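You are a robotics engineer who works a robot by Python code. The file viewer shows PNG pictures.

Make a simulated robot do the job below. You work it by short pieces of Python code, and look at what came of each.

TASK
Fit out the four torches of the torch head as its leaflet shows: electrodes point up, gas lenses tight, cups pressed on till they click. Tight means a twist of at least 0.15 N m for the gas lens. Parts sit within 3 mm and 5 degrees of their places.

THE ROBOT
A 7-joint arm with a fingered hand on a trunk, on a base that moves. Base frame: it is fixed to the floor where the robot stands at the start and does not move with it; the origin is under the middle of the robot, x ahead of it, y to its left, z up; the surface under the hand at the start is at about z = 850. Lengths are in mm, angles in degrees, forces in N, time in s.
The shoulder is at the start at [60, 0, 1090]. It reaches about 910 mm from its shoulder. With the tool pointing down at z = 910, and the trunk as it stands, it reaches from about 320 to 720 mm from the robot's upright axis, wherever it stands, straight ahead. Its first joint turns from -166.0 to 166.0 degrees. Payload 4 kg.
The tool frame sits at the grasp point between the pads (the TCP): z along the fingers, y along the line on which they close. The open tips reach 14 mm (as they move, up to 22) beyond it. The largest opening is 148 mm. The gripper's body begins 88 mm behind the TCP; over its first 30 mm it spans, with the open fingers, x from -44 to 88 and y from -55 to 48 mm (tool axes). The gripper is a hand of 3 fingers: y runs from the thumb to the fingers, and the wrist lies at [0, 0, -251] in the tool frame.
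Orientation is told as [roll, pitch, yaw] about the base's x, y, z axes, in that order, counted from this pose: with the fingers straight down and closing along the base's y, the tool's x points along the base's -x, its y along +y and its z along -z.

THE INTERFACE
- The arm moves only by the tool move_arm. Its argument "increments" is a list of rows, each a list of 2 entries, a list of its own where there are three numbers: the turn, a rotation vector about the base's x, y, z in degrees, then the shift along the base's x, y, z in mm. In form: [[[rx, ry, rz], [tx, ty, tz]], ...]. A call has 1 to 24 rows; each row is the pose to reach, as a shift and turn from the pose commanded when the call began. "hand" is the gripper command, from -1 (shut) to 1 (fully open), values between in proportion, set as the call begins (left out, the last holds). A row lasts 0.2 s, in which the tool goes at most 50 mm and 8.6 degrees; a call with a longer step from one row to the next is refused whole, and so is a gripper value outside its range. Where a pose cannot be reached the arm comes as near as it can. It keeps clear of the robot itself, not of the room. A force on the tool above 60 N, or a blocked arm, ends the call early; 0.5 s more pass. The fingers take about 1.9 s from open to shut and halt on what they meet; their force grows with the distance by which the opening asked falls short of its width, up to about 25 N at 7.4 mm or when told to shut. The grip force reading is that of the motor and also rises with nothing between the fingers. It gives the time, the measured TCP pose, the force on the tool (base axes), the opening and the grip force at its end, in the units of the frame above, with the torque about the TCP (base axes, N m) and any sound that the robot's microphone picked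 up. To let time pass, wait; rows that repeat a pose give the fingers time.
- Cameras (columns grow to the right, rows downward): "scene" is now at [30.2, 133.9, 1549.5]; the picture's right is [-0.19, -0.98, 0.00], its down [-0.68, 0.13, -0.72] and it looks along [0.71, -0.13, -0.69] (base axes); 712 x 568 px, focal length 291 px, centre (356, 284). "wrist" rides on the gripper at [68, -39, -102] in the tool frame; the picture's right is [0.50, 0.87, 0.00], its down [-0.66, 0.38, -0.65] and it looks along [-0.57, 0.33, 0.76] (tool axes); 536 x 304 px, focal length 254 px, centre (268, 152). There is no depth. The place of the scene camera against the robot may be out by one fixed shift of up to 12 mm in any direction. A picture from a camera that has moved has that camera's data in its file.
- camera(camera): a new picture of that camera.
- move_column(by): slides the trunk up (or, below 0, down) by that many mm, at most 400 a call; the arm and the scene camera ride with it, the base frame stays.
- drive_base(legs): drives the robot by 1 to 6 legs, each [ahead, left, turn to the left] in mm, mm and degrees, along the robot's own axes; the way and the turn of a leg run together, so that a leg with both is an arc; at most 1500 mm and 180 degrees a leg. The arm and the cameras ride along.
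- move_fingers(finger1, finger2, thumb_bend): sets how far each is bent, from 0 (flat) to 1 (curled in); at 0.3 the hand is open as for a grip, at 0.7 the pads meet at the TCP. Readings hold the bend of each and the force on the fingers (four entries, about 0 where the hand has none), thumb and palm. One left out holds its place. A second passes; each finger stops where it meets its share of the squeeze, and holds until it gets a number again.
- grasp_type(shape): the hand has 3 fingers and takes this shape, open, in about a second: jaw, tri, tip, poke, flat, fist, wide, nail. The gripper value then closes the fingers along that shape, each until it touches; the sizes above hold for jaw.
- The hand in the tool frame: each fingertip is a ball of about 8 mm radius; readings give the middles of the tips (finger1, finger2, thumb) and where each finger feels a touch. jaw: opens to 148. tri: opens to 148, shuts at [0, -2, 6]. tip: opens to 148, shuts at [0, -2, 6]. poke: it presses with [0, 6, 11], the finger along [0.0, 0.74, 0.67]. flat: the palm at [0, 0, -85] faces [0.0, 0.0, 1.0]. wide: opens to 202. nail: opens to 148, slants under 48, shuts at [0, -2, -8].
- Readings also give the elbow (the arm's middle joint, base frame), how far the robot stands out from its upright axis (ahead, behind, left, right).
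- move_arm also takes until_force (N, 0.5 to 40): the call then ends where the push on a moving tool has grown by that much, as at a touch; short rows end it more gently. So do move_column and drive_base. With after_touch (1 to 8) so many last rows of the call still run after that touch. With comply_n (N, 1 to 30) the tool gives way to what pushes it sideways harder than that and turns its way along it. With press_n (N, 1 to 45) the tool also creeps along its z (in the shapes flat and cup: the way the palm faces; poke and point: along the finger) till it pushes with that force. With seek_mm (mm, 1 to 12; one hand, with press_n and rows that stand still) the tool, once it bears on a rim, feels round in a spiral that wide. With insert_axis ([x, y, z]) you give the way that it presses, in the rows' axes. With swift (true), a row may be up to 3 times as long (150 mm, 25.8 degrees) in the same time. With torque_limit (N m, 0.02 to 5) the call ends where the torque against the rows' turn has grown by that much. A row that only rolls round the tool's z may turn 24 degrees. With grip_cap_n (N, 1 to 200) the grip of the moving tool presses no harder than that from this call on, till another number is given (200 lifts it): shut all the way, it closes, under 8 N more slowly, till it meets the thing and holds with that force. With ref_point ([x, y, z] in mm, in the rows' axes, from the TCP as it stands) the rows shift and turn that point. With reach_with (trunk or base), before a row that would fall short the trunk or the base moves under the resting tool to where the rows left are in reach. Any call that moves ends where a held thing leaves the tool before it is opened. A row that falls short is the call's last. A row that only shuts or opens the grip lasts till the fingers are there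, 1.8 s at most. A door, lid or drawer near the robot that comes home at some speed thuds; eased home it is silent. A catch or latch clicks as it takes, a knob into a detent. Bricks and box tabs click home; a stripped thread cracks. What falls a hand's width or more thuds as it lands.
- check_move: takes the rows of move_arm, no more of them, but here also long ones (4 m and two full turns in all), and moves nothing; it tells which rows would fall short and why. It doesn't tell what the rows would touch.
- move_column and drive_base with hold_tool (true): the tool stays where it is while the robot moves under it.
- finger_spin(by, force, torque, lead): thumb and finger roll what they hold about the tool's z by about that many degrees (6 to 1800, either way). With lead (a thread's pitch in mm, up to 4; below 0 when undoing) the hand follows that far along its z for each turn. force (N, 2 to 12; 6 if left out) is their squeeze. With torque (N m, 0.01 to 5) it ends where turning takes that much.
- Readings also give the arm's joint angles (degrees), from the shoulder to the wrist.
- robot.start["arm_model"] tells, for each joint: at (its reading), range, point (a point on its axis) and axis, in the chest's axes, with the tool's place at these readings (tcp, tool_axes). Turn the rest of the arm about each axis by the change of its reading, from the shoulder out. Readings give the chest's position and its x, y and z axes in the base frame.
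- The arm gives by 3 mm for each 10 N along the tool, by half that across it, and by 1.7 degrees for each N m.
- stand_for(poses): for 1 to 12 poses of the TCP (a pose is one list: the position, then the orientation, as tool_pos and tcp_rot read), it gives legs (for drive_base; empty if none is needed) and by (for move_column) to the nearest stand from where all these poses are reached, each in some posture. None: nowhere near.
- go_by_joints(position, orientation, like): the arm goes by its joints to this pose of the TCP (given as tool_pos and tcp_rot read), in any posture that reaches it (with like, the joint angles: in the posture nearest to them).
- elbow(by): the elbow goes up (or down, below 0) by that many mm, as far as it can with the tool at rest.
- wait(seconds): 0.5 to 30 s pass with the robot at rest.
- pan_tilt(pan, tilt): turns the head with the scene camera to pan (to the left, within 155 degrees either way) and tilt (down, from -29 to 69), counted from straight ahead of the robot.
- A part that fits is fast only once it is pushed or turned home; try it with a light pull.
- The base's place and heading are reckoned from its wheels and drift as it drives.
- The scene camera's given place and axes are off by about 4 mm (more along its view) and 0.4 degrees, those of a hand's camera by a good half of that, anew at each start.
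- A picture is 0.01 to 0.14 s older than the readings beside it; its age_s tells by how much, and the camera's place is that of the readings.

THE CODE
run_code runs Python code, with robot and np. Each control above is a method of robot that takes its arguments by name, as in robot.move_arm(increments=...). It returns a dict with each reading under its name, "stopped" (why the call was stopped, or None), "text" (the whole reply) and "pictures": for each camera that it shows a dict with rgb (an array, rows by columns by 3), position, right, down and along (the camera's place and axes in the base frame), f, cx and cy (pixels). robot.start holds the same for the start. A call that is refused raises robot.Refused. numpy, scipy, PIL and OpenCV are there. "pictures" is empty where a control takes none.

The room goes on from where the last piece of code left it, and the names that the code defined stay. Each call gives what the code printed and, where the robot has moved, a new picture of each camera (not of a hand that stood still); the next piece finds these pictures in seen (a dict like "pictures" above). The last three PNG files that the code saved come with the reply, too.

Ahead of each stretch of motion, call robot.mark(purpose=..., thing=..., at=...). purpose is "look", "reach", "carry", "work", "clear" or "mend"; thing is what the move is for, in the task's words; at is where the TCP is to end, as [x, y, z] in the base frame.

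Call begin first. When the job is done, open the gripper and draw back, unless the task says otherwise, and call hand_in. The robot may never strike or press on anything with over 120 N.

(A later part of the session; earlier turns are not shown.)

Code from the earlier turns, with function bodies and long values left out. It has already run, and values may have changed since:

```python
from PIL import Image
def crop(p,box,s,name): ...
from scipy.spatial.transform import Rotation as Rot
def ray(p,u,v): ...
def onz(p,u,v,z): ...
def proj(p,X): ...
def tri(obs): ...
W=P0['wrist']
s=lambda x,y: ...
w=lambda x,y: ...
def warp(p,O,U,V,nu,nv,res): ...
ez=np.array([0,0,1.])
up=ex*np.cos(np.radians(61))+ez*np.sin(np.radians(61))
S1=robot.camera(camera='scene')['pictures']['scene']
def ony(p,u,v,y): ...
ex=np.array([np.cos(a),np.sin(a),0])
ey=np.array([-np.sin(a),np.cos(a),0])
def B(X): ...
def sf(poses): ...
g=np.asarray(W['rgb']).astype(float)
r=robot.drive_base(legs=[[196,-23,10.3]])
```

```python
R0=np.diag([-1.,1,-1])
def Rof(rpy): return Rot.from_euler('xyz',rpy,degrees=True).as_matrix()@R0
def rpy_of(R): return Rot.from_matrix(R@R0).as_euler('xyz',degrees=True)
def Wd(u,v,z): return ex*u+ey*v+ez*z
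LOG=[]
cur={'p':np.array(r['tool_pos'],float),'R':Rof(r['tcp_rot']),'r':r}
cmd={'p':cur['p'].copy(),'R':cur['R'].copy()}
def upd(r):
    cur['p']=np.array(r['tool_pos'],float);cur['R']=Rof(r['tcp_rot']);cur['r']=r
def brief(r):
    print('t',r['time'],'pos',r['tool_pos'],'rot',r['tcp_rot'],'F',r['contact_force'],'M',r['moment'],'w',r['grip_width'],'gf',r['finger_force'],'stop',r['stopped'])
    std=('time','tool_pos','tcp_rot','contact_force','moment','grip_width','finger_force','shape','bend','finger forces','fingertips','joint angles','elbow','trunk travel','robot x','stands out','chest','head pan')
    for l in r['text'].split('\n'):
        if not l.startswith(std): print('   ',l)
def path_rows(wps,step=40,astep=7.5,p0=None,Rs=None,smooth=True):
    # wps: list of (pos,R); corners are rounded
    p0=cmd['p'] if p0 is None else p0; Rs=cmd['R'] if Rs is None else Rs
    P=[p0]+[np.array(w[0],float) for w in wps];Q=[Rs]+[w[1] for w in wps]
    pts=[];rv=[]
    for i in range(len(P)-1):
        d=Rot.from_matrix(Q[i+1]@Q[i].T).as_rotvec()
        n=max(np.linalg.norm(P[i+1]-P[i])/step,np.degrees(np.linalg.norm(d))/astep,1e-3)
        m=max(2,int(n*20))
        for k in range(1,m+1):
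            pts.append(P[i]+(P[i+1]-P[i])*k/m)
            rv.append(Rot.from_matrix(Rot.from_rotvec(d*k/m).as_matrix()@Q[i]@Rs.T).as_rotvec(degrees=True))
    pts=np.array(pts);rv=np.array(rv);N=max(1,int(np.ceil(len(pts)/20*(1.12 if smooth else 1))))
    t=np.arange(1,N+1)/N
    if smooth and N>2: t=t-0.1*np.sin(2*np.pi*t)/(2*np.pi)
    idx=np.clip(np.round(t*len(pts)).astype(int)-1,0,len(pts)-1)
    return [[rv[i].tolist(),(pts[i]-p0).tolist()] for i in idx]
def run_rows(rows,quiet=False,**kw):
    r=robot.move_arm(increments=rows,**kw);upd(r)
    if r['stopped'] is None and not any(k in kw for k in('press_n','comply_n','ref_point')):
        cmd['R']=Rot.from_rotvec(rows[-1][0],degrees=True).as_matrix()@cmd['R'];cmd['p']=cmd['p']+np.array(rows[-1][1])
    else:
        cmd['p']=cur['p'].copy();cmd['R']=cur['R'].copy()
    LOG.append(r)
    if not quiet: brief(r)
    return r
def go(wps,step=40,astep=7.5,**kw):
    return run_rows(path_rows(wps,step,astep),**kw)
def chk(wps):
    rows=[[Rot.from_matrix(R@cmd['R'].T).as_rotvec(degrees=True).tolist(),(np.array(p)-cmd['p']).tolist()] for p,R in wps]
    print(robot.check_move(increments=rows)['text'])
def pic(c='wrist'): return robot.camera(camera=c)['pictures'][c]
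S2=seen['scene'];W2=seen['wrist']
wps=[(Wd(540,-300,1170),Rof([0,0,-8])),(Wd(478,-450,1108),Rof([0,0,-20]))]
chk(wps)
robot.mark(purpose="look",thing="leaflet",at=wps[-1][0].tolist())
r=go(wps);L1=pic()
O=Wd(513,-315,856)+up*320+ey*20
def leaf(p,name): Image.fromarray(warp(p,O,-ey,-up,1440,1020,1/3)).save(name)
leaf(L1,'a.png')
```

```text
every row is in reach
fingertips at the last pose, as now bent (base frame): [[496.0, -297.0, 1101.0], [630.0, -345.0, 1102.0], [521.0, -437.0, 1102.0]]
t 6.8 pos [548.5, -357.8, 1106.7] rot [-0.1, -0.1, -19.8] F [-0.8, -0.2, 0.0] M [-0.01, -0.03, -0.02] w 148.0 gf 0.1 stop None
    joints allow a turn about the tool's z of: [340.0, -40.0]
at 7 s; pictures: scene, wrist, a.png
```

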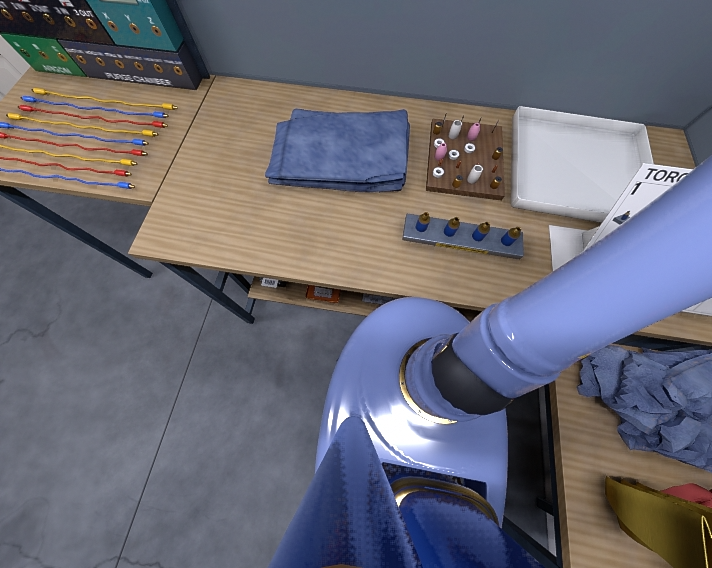

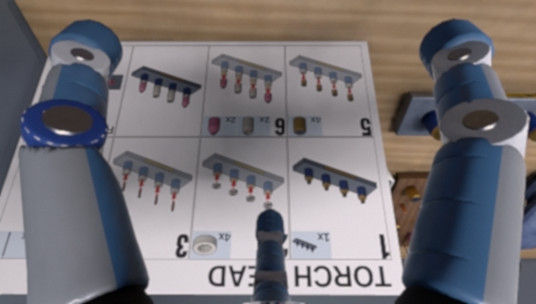

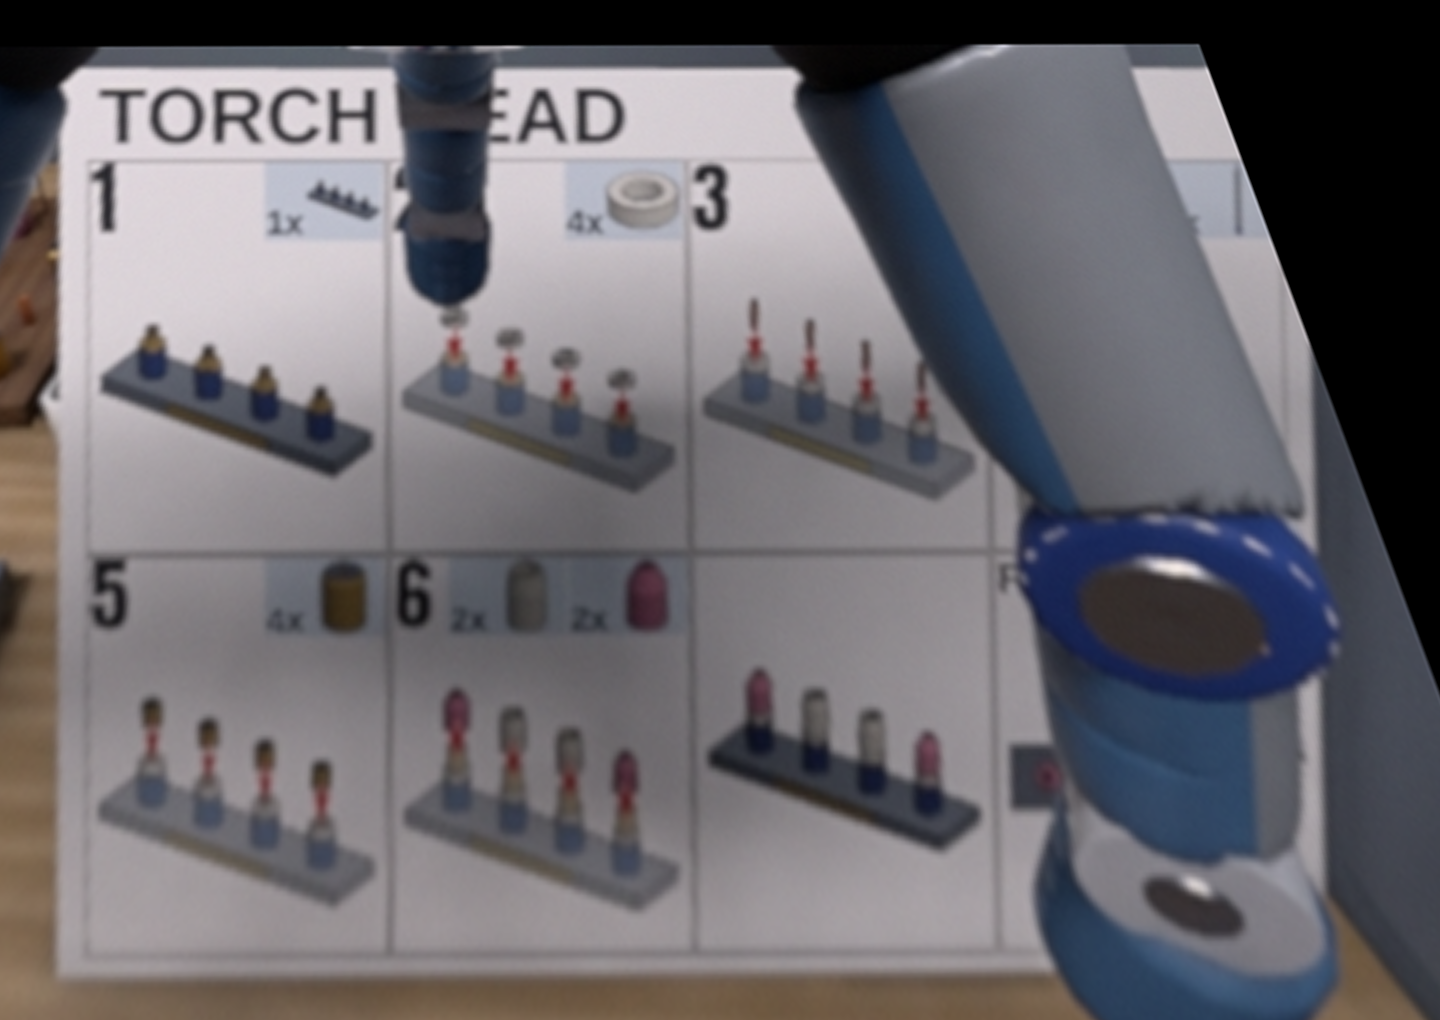

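```python
wps=[(Wd(490,-565,1100),Rof([0,0,-26]))]
robot.mark(purpose="look",thing="leaflet",at=wps[-1][0].tolist())
r=go(wps);print(r['joint angles']);L2=pic()
leaf(L2,'a.png')
```

```text
t 8.0 pos [580.2, -469.3, 1099.3] rot [0.0, -0.1, -25.7] F [0.2, -0.5, 0.2] M [0.0, -0.04, 0.01] w 148.0 gf 0.0 stop None
    joints allow a turn about the tool's z of: [310.0, -40.0]
[49.6, 45.7, -39.2, 48.8, 26.9, 92.4, -132.2]
at 8 s; pictures: scene, wrist, a.png
```

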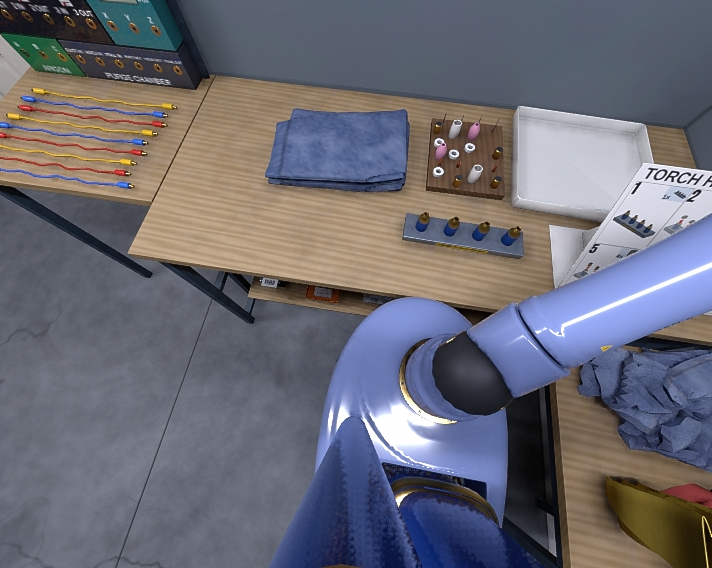

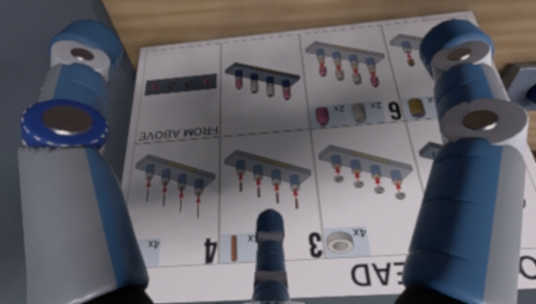

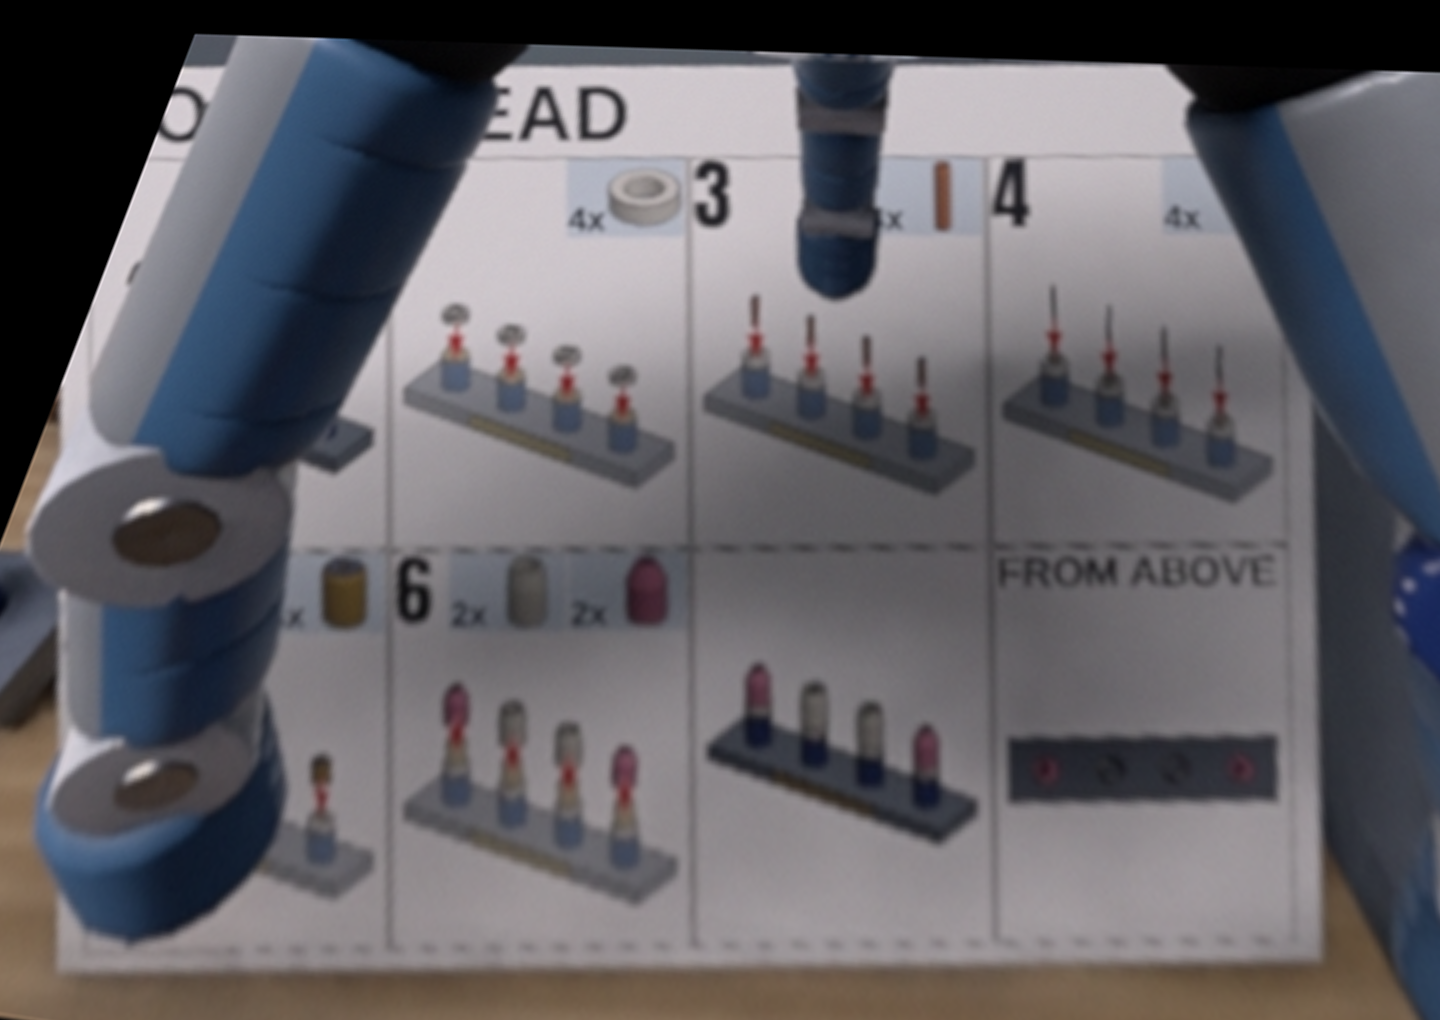

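```python
def avg(c,n=6):
    ps=[pic(c) for _ in range(n)]
    p=dict(ps[-1]);p['rgb']=np.mean([np.asarray(q['rgb'],float) for q in ps],0);return p
S3=avg('scene')
crop(S3,(395,105,535,265),7,'a.png')
crop(W2,(160,0,410,195),6,'b.png')
print({a:b for a,b in S3.items() if a!='rgb'},{a:b for a,b in W2.items() if a!='rgb'})
```

```text
{'position': array([ 171.1,  155.4, 1514.8]), 'right': array([ 0.34, -0.94,  0.  ]), 'down': array([-0.88, -0.32, -0.36]), 'along': array([ 0.34,  0.12, -0.93]), 'f': 290.6, 'cx': 356.0, 'cy': 284.0, 'age_s': 0.073} {'position': array([ 606. ,  -77. , 1296.1]), 'right': array([-0.64,  0.77, -0.  ]), 'down': array([0.58, 0.49, 0.65]), 'along': array([ 0.5 ,  0.42, -0.76]), 'f': 253.6, 'cx': 268.0, 'cy': 152.0, 'age_s': 0.071}
at 8 s; pictures: a.png, b.png
```

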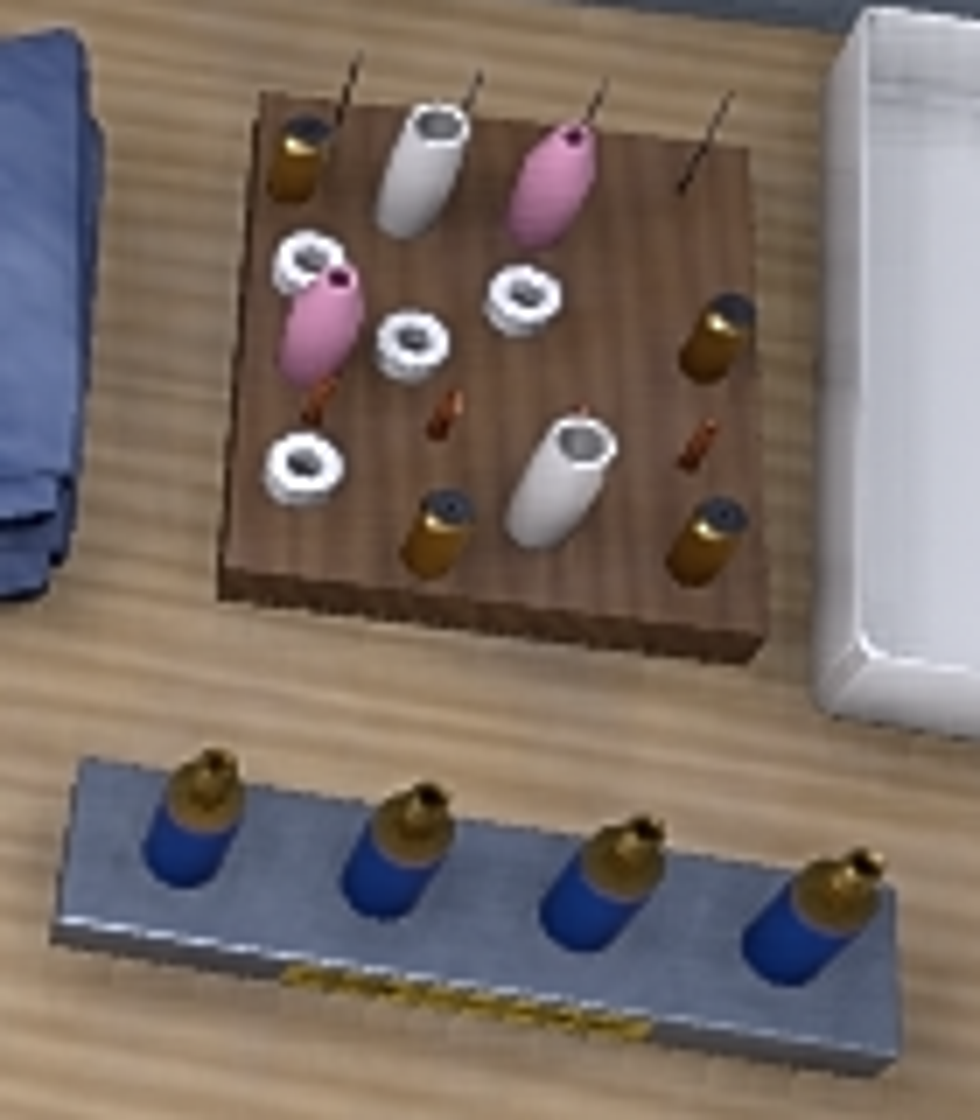

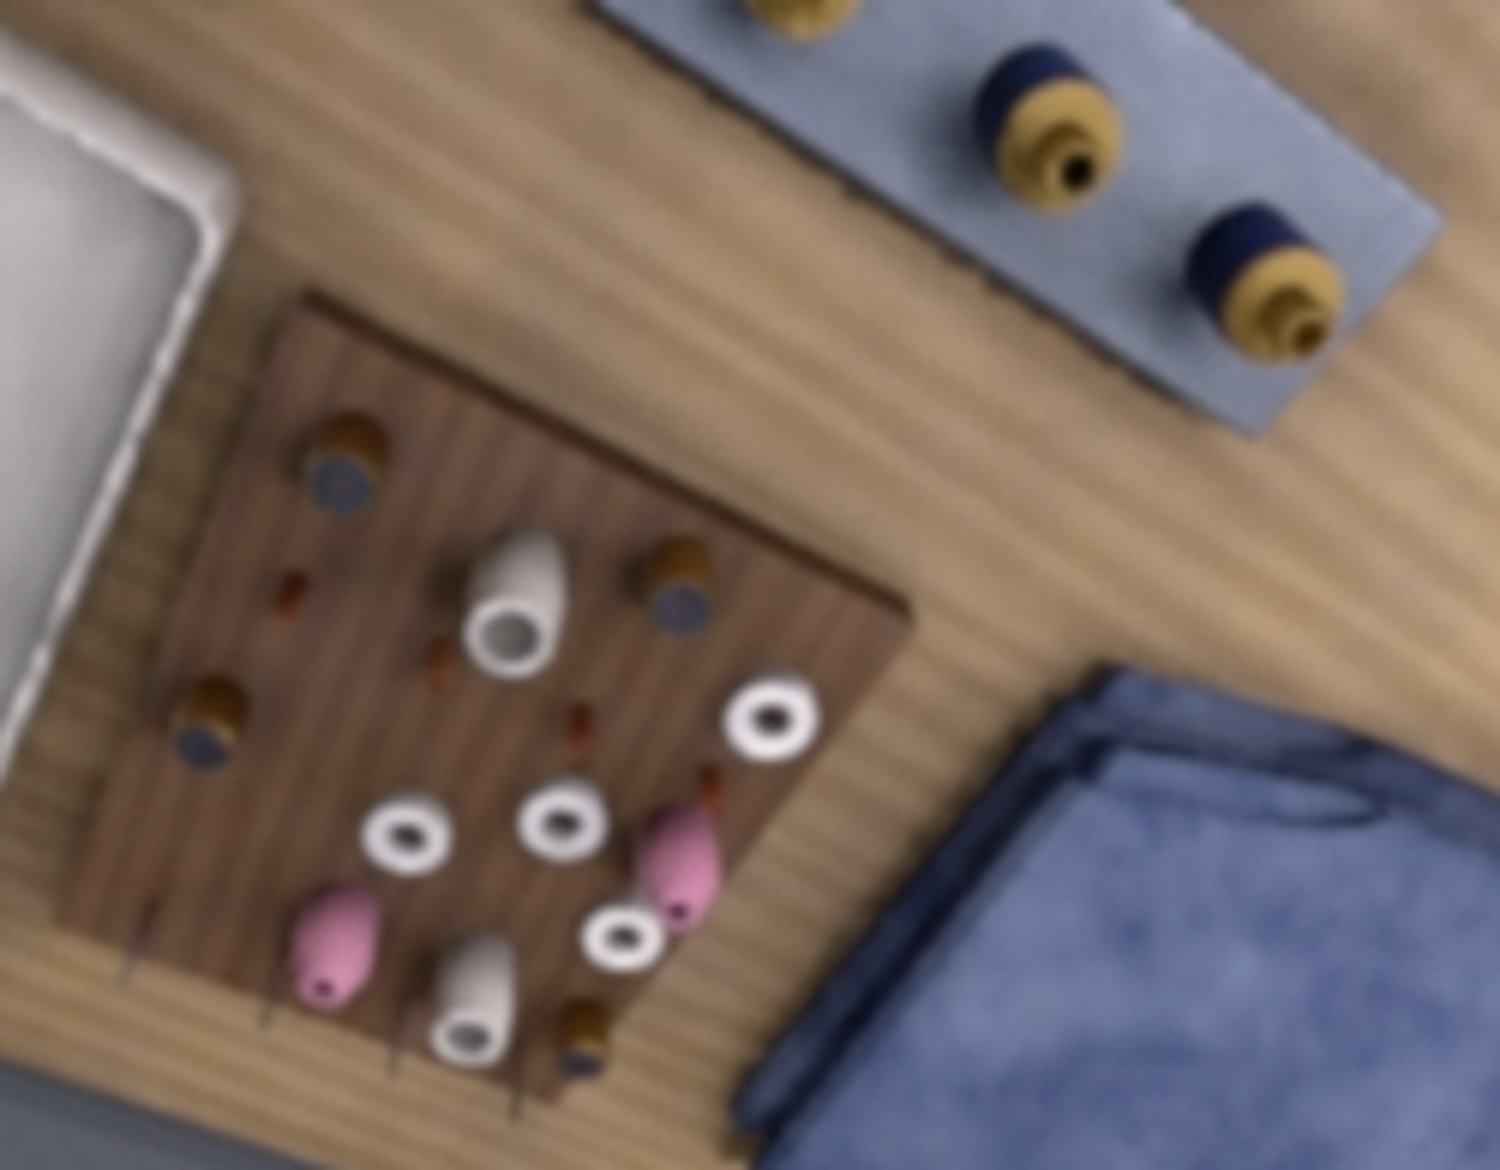

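```python
wps=[(Wd(490,-300,1075),Rof([0,0,-23])),(Wd(600,-83,1005),Rof([0,0,-20]))]
chk(wps)
robot.mark(purpose="reach",thing="first insulator ring (over the torch head)",at=wps[-1][0].tolist())
r=go(wps);print(r['joint angles'],r['chest position']);W3=avg('wrist')
crop(W3,(100,0,440,304),4,'a.png')
```

```text
every row is in reach
fingertips at the last pose, as now bent (base frame): [[553.0, 85.0, 998.0], [686.0, 37.0, 999.0], [578.0, -54.0, 999.0]]
t 11.6 pos [605.4, 22.8, 1001.9] rot [0.1, 0.0, -20.2] F [0.2, 0.3, 0.5] M [0.02, 0.0, -0.02] w 148.0 gf 0.0 stop None
    joints allow a turn about the tool's z of: [300.0, -100.0]
[-8.8, 5.8, -17.1, 121.9, 2.2, 52.6, -69.3] [199.7, -4.3, 1089.3]
at 12 s; pictures: scene, wrist, a.png
```

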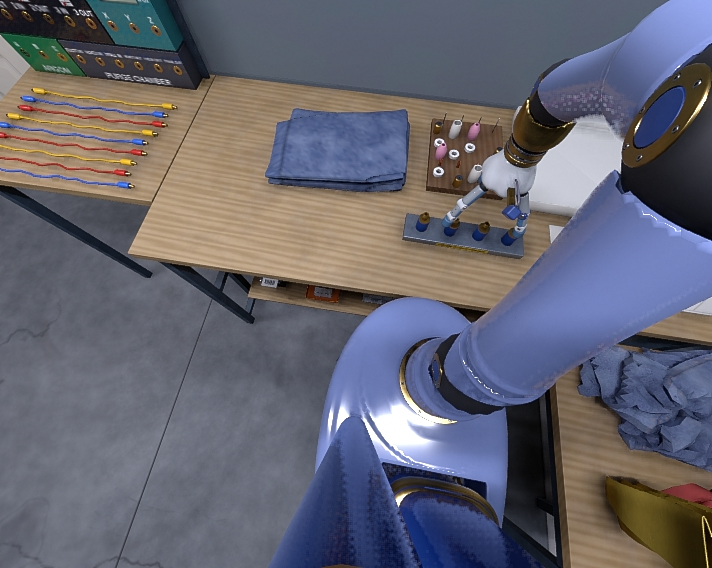

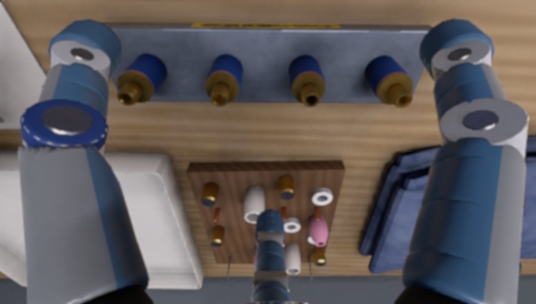

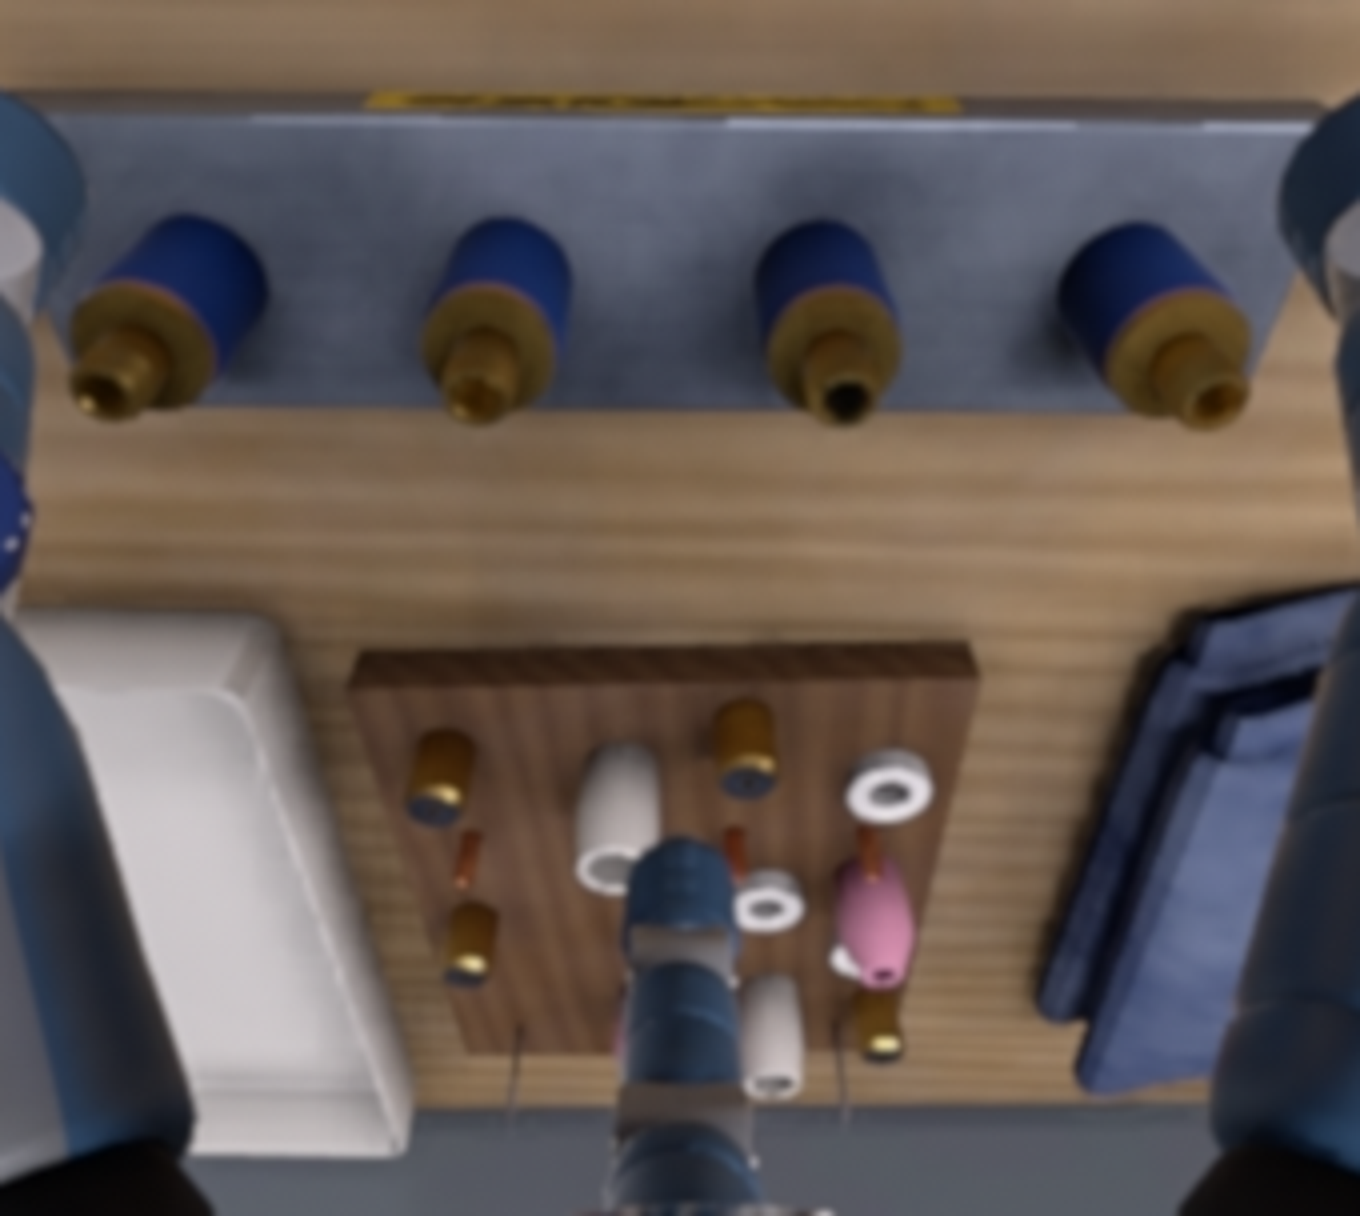

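```python
def Rb(psi,lean=0,az=0):
    # tool turned by psi against the bench; leaned so that the fingers point toward bench direction az
    a=np.radians(az+10);ax=np.array([np.sin(a),-np.cos(a),0])
    return Rot.from_rotvec(ax*np.radians(lean)).as_matrix()@Rof([0,0,psi+10])
wps=[(Wd(790,-50,1000),Rb(-50))]
robot.mark(purpose="reach",thing="first insulator ring",at=wps[-1][0].tolist())
r=go(wps);print(r['joint angles'],r['chest position']);W4=avg('wrist')
crop(W4,(110,20,420,270),5,'a.png')
```

```text
t 13.2 pos [785.5, 88.4, 999.4] rot [-0.1, 0.2, -40.1] F [0.6, -0.7, 0.1] M [0.03, 0.0, 0.0] w 148.0 gf 0.0 stop None
    joints allow a turn about the tool's z of: [250.0, -160.0]
[-11.0, 36.3, -19.2, 78.2, 12.2, 67.8, -49.4] [198.6, -2.5, 1089.8]
at 13 s; pictures: scene, wrist, a.png
```

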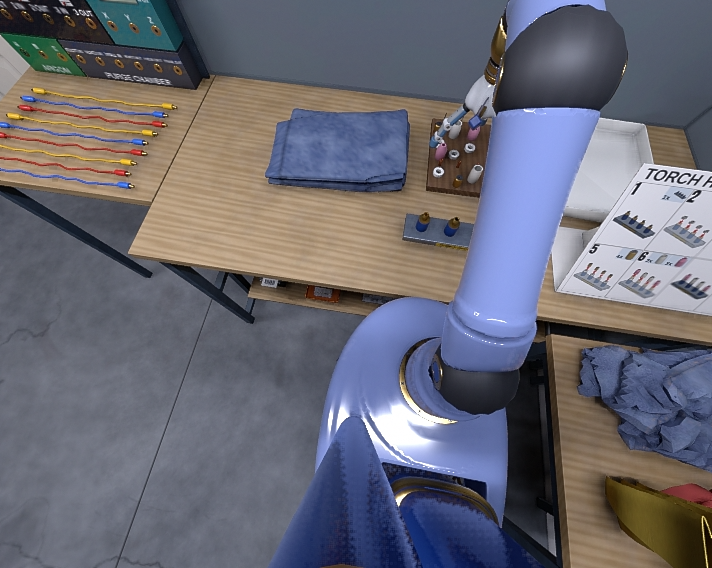

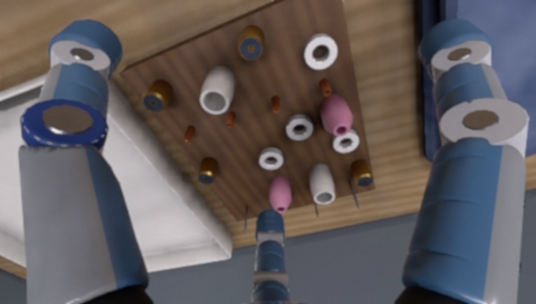

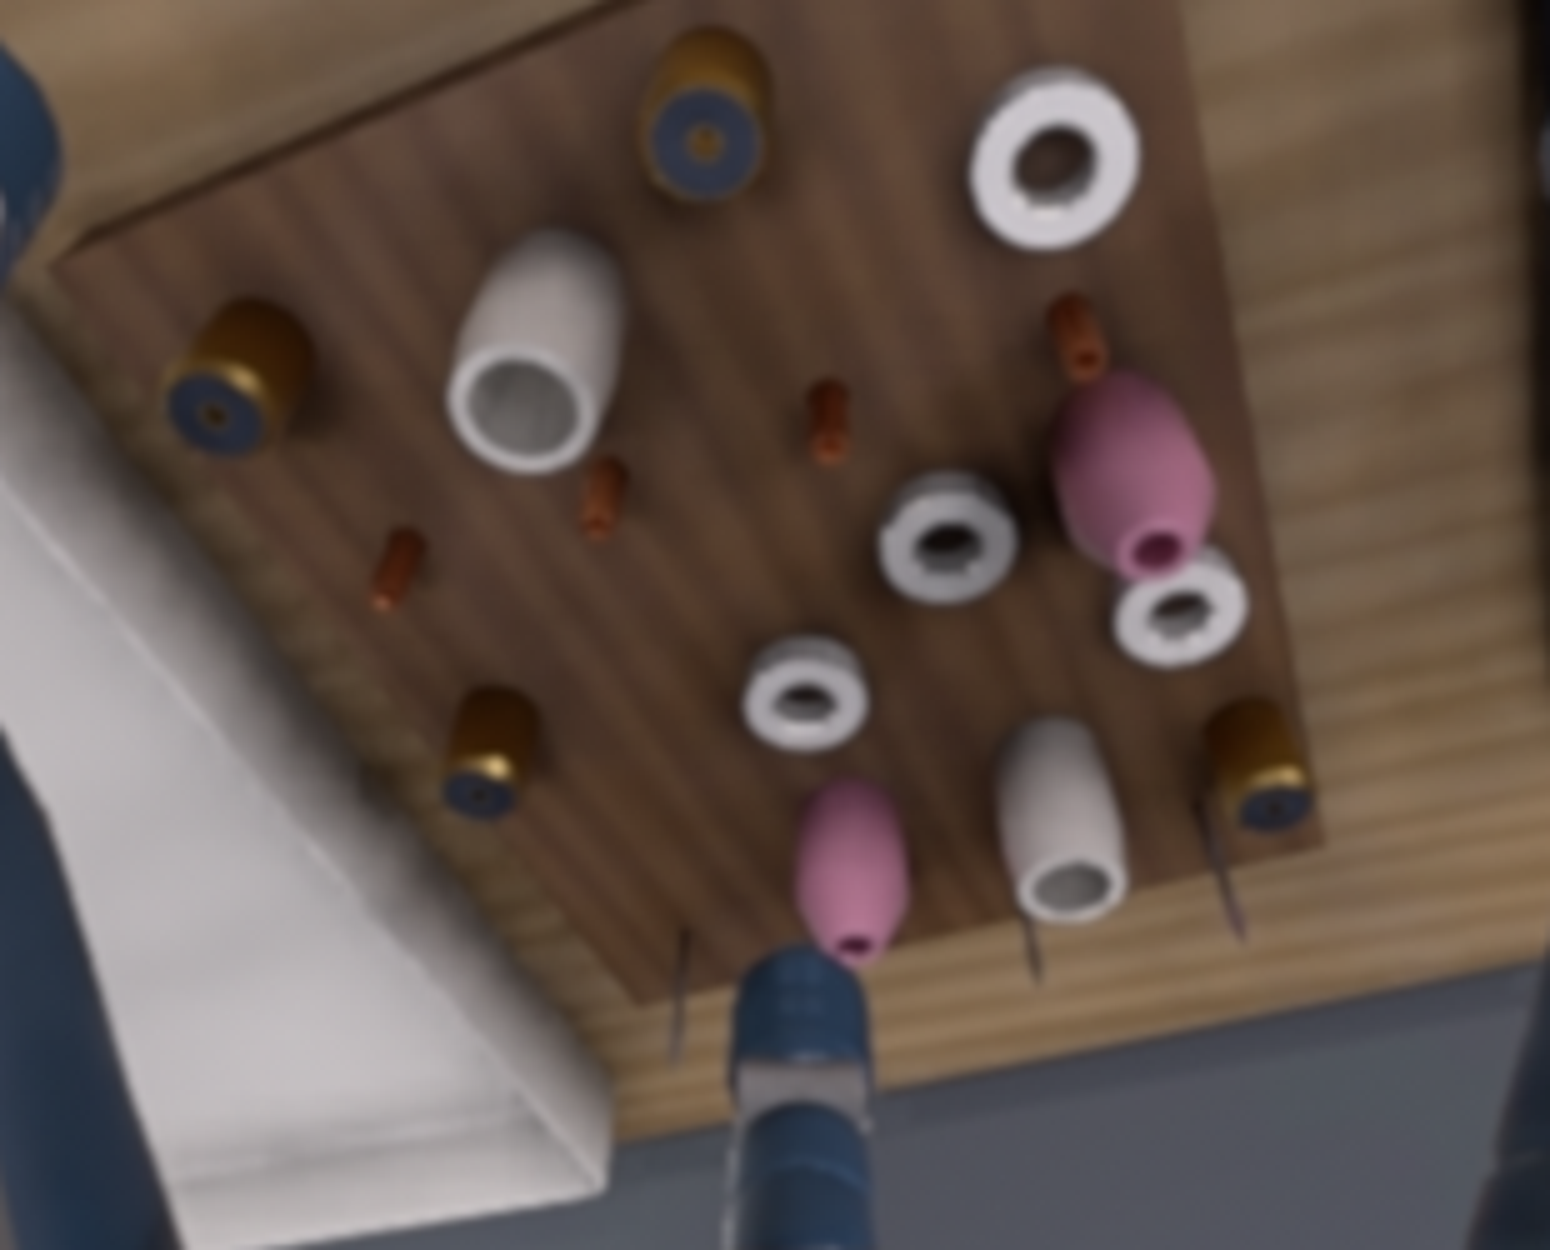

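```python
OBS={}
def add(p,off,sc,d):
    for k,(x,y) in d.items(): OBS.setdefault(k,[]).append((p,off[0]+x/sc,off[1]+y/sc))
add(W2,(160,0),6,dict(R1=(771,719),R2=(562,822),R3=(406,835),R4=(622,937),LA=(680,607),LB=(341,484),LC=(202,746),LD=(583,1064),WF=(511,636),WB=(468,1038),PF=(678,911),PB=(323,988),T1=(1308,333),T2=(1076,170),trFL=(915,625),trFR=(300,303),trBR=(58,918),trBL=(555,1103),E4t=(122,988),E3t=(263,1028),E2t=(391,1078),E1t=(516,1122),E4b=(155,903)))
add(W3,(100,0),4,dict(T1=(1217,398),T2=(845,397),T3=(477,396),T4=(101,392),R1=(888,793),R2=(766,907),LA=(747,781),LB=(435,809),LC=(466,973),LD=(881,1050),WF=(612,870),WB=(772,1083),PF=(883,973),C1=(872,875),C4=(463,880),trFL=(979,679),trFR=(348,687),trBR=(467,1053),E4b=(521,1027),E4t=(511,1133),E1t=(847,1128)))
add(W4,(110,20),5,dict(R1=(1054,165),R2=(947,546),R3=(804,703),R4=(1180,611),LA=(705,143),LB=(215,414),LC=(479,795),LD=(1274,808),WF=(522,405),WB=(1070,886),PF=(1156,549),PB=(854,944),C1=(1086,358),C2=(830,449),C3=(596,526),C4=(385,598),E4b=(686,930),E4t=(674,1065),E1t=(1245,943),E2t=(1040,985),trFR=(50,268),trBR=(640,1006),trBL=(1326,843)))
for k,o in OBS.items():
    if len(o)>1:
        X,e=tri(o);print(k,B(X),e)
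```

```text
R1 [804.64  -7.15 879.49] [1.04, 0.74, 0.55]
R2 [876.65 -46.06 878.96] [1.06, 1.05, 0.77]
R3 [909.03 -90.92 878.94] [0.85, 0.85]
R4 [913.49  -1.97 877.44] [0.51, 0.51]
LA [775.17 -59.35 898.07] [1.2, 1.14, 0.37]
LB [ 788.88 -160.93  898.62] [1.05, 1.45, 0.65]
LC [ 893.55 -165.07  898.14] [0.94, 1.5, 1.28]
LD [962.66   8.65 896.7 ] [0.82, 1.04, 1.79]
WF [ 799.5  -101.88  914.48] [0.8, 0.58, 0.25]
WB [954.17 -41.34 914.15] [0.37, 0.89, 0.72]
PF [865.48  -6.65 913.79] [0.75, 1.08, 0.83]
PB [957.55 -95.72 914.17] [0.56, 0.56]
T1 [619.83  21.33 933.09] [0.98, 0.98]
T2 [620.25 -49.31 930.93] [1.03, 1.03]
trFL [754.78  15.94 873.15] [1.17, 1.17]
trFR [ 761.05 -190.13  869.93] [1.67, 1.29, 1.26]
trBR [1017.5  -184.46  870.91] [1.91, 0.49, 2.03]
trBL [1014.06   23.05  870.73] [1.21, 1.21]
E4t [ 986.65 -154.92  919.37] [1.79, 2.24, 1.17]
E2t [986.25 -57.03 916.01] [0.94, 0.94]
E1t [979.5   -7.88 921.28] [1.74, 0.98, 0.77]
E4b [ 989.38 -155.61  871.55] [0.72, 1.16, 0.52]
C1 [836.44 -10.04 891.89] [0.1, 0.1]
C4 [ 840.12 -159.04  891.65] [0.76, 0.76]
at 13 s; pictures: none, as the robot has not moved
```

```python
def H(w): return float(np.clip(w/74-1,-1,1))
robot.mark(purpose="reach",thing="first insulator ring",at=Wd(804.6,-7.2,945).tolist())
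r=robot.grasp_type(shape='nail');upd(r);brief(r);print(r['fingertips'],r['bend'])
wps=[(Wd(804.6,-7.2,960),Rb(-90))]
r=go(wps,hand=H(46),astep=6);print(r['joint angles'],r['fingertips'],r['bend']);W5=avg('wrist')
crop(W5,(110,0,420,270),5,'a.png')
```

```text
t 14.1 pos [785.6, 88.8, 999.1] rot [0.1, 0.1, -39.9] F [0.2, -0.9, -0.1] M [0.0, -0.03, -0.02] w 148.0 gf 0.0 stop None
[[71.2, 40.9, 5.7], [-70.5, 41.1, 6.0], [0.3, -81.7, 5.8]] [0.3, 0.3, 0.3]
t 16.1 pos [793.3, 133.6, 960.0] rot [0.0, 0.0, -79.6] F [-0.3, 0.5, 0.2] M [0.0, 0.03, 0.01] w 51.4 gf 0.0 stop None
    joints allow a turn about the tool's z of: [200.0, -200.0]
[-20.0, 42.8, -27.3, 76.6, 20.0, 65.3, -9.7] [[26.3, 15.3, -8.1], [-25.6, 15.2, -8.2], [-0.1, -31.0, -5.7]] [0.62, 0.62, 0.48]
at 16 s; pictures: scene, wrist, a.png
```

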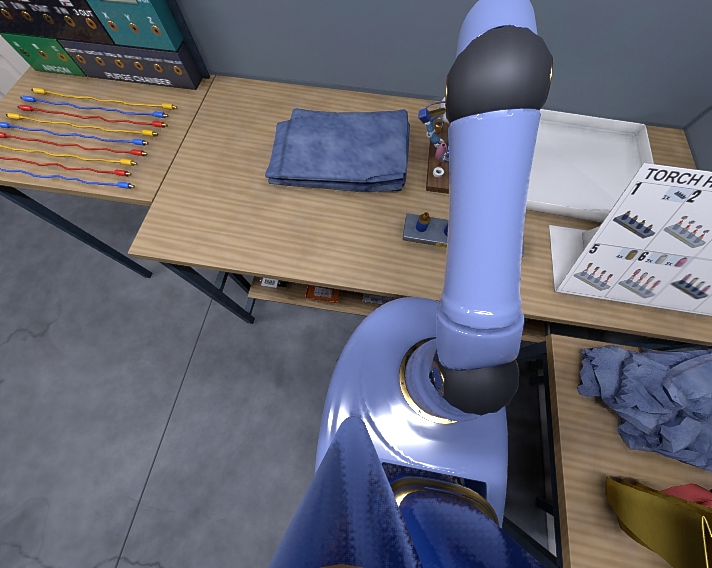

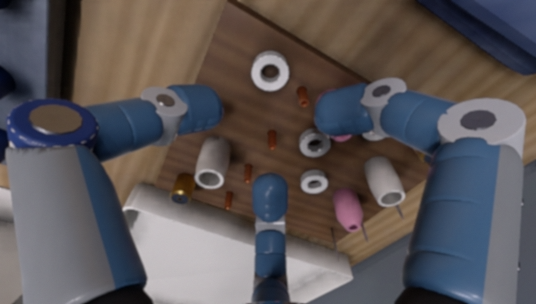

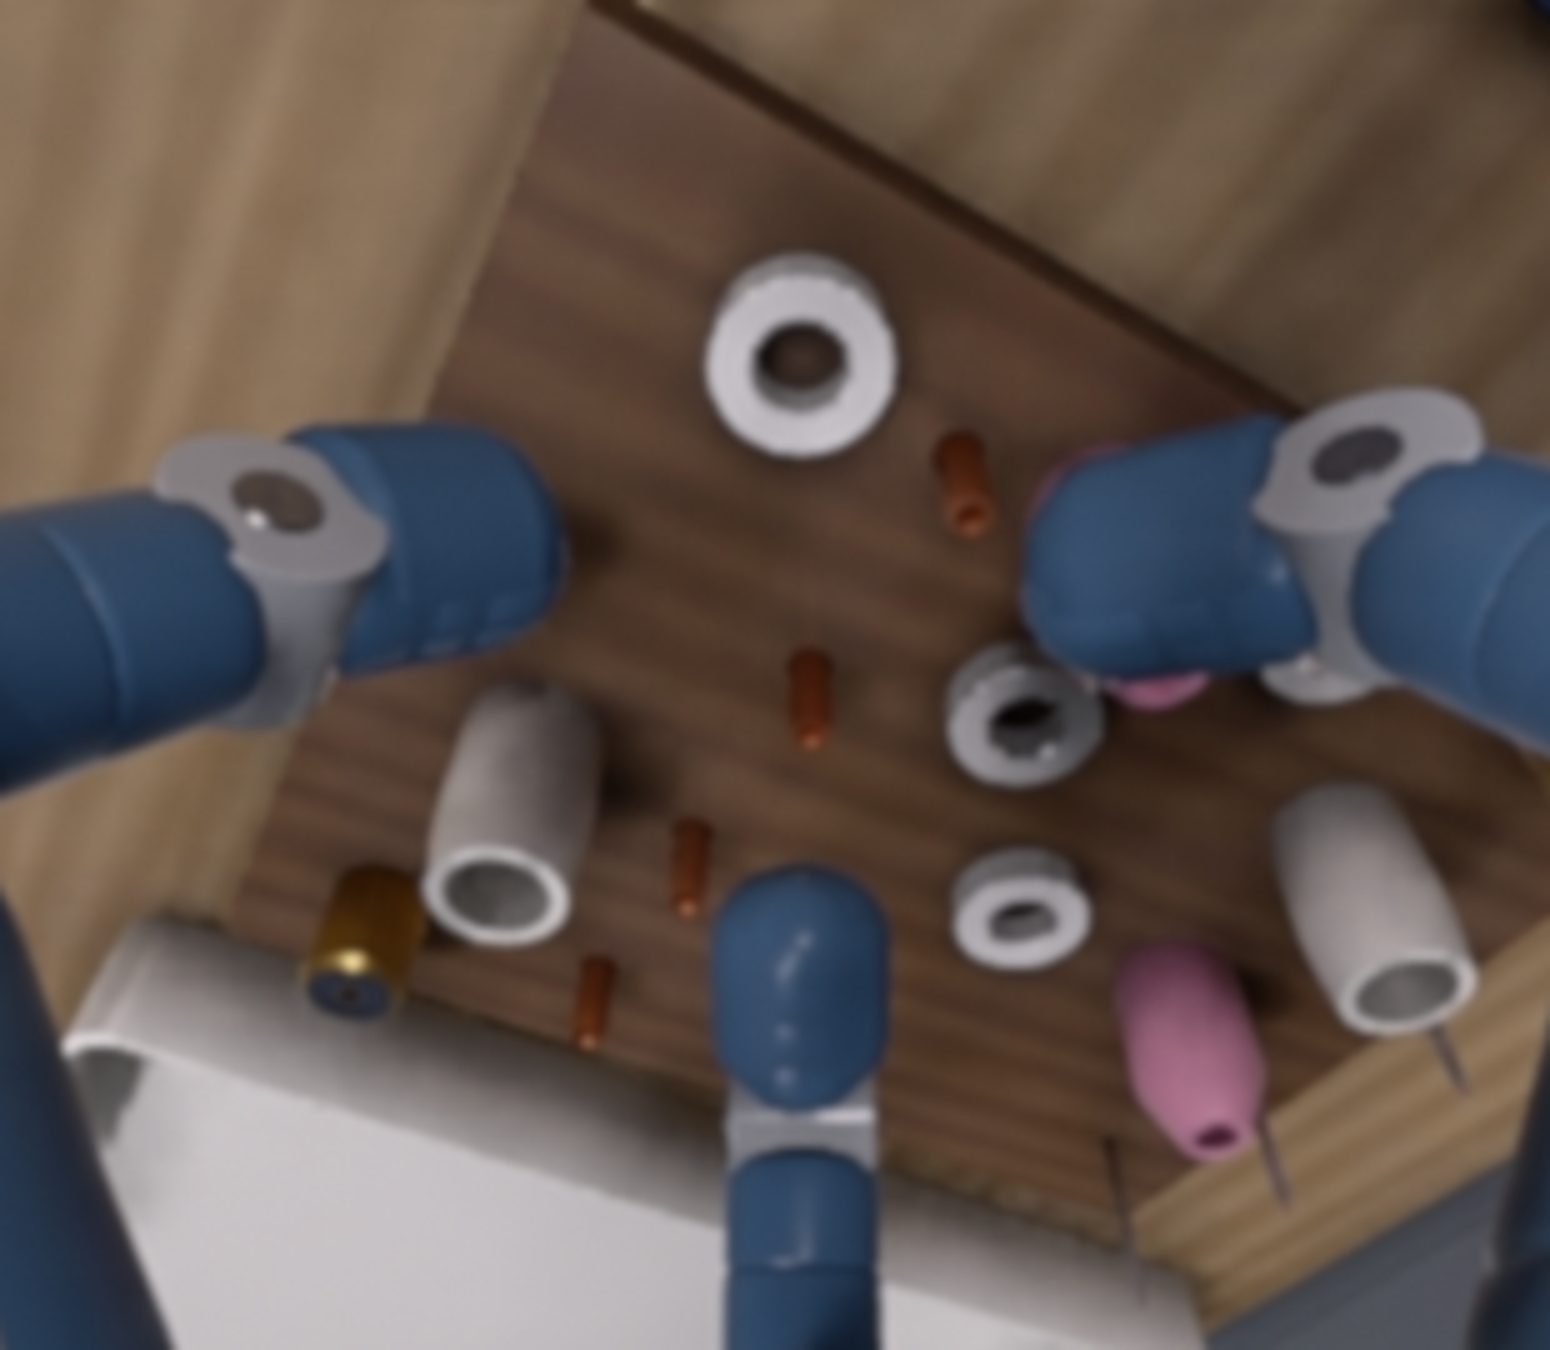

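```python
add(W5,(110,0),5,dict(R1=(801,365),R2=(1024,724),R3=(1020,920),C1=(969,514),C2=(812,738),C3=(688,905),C4=(588,1040),WF=(497,894),WB=(1408,989),PB=(1215,1136),LB=(348,995),E4b=(1110,1138),E4t=(1146,1305),E3t=(1290,1207),E2t=(1470,1095)))
robot.mark(purpose="reach",thing="first insulator ring",at=Wd(804.6,-7.2,935).tolist())
r=robot.grasp_type(shape='tip');upd(r);brief(r);print(r['fingertips'],r['bend'])
r=go([(Wd(804.6,-7.2,935),Rb(-90))],hand=H(42),step=4);print(r['joint angles'],r['fingertips'],r['bend']);W6=avg('wrist')
crop(W6,(110,0,420,270),5,'a.png')
```

```text
t 17.0 pos [793.5, 133.5, 960.2] rot [0.2, 0.0, -79.6] F [0.0, -0.1, 0.9] M [-0.01, 0.0, 0.0] w 138.0 gf 0.1 stop None
[[65.2, 37.8, 7.4], [-67.2, 39.6, 6.2], [-0.2, -80.8, 5.9]] [0.33, 0.32, 0.33]
t 19.1 pos [793.9, 133.4, 935.0] rot [0.1, 0.0, -79.6] F [-0.3, 0.5, -0.1] M [0.01, 0.01, -0.01] w 45.2 gf 9.7 stop None
    joints allow a turn about the tool's z of: [200.0, -200.0]
[-19.6, 44.6, -26.4, 78.1, 20.6, 62.1, -10.2] [[24.0, 12.7, 5.3], [-23.1, 13.4, 4.5], [-0.5, -32.8, 5.7]] [0.6, 0.6, 0.56]
at 19 s; pictures: scene, wrist, a.png
```

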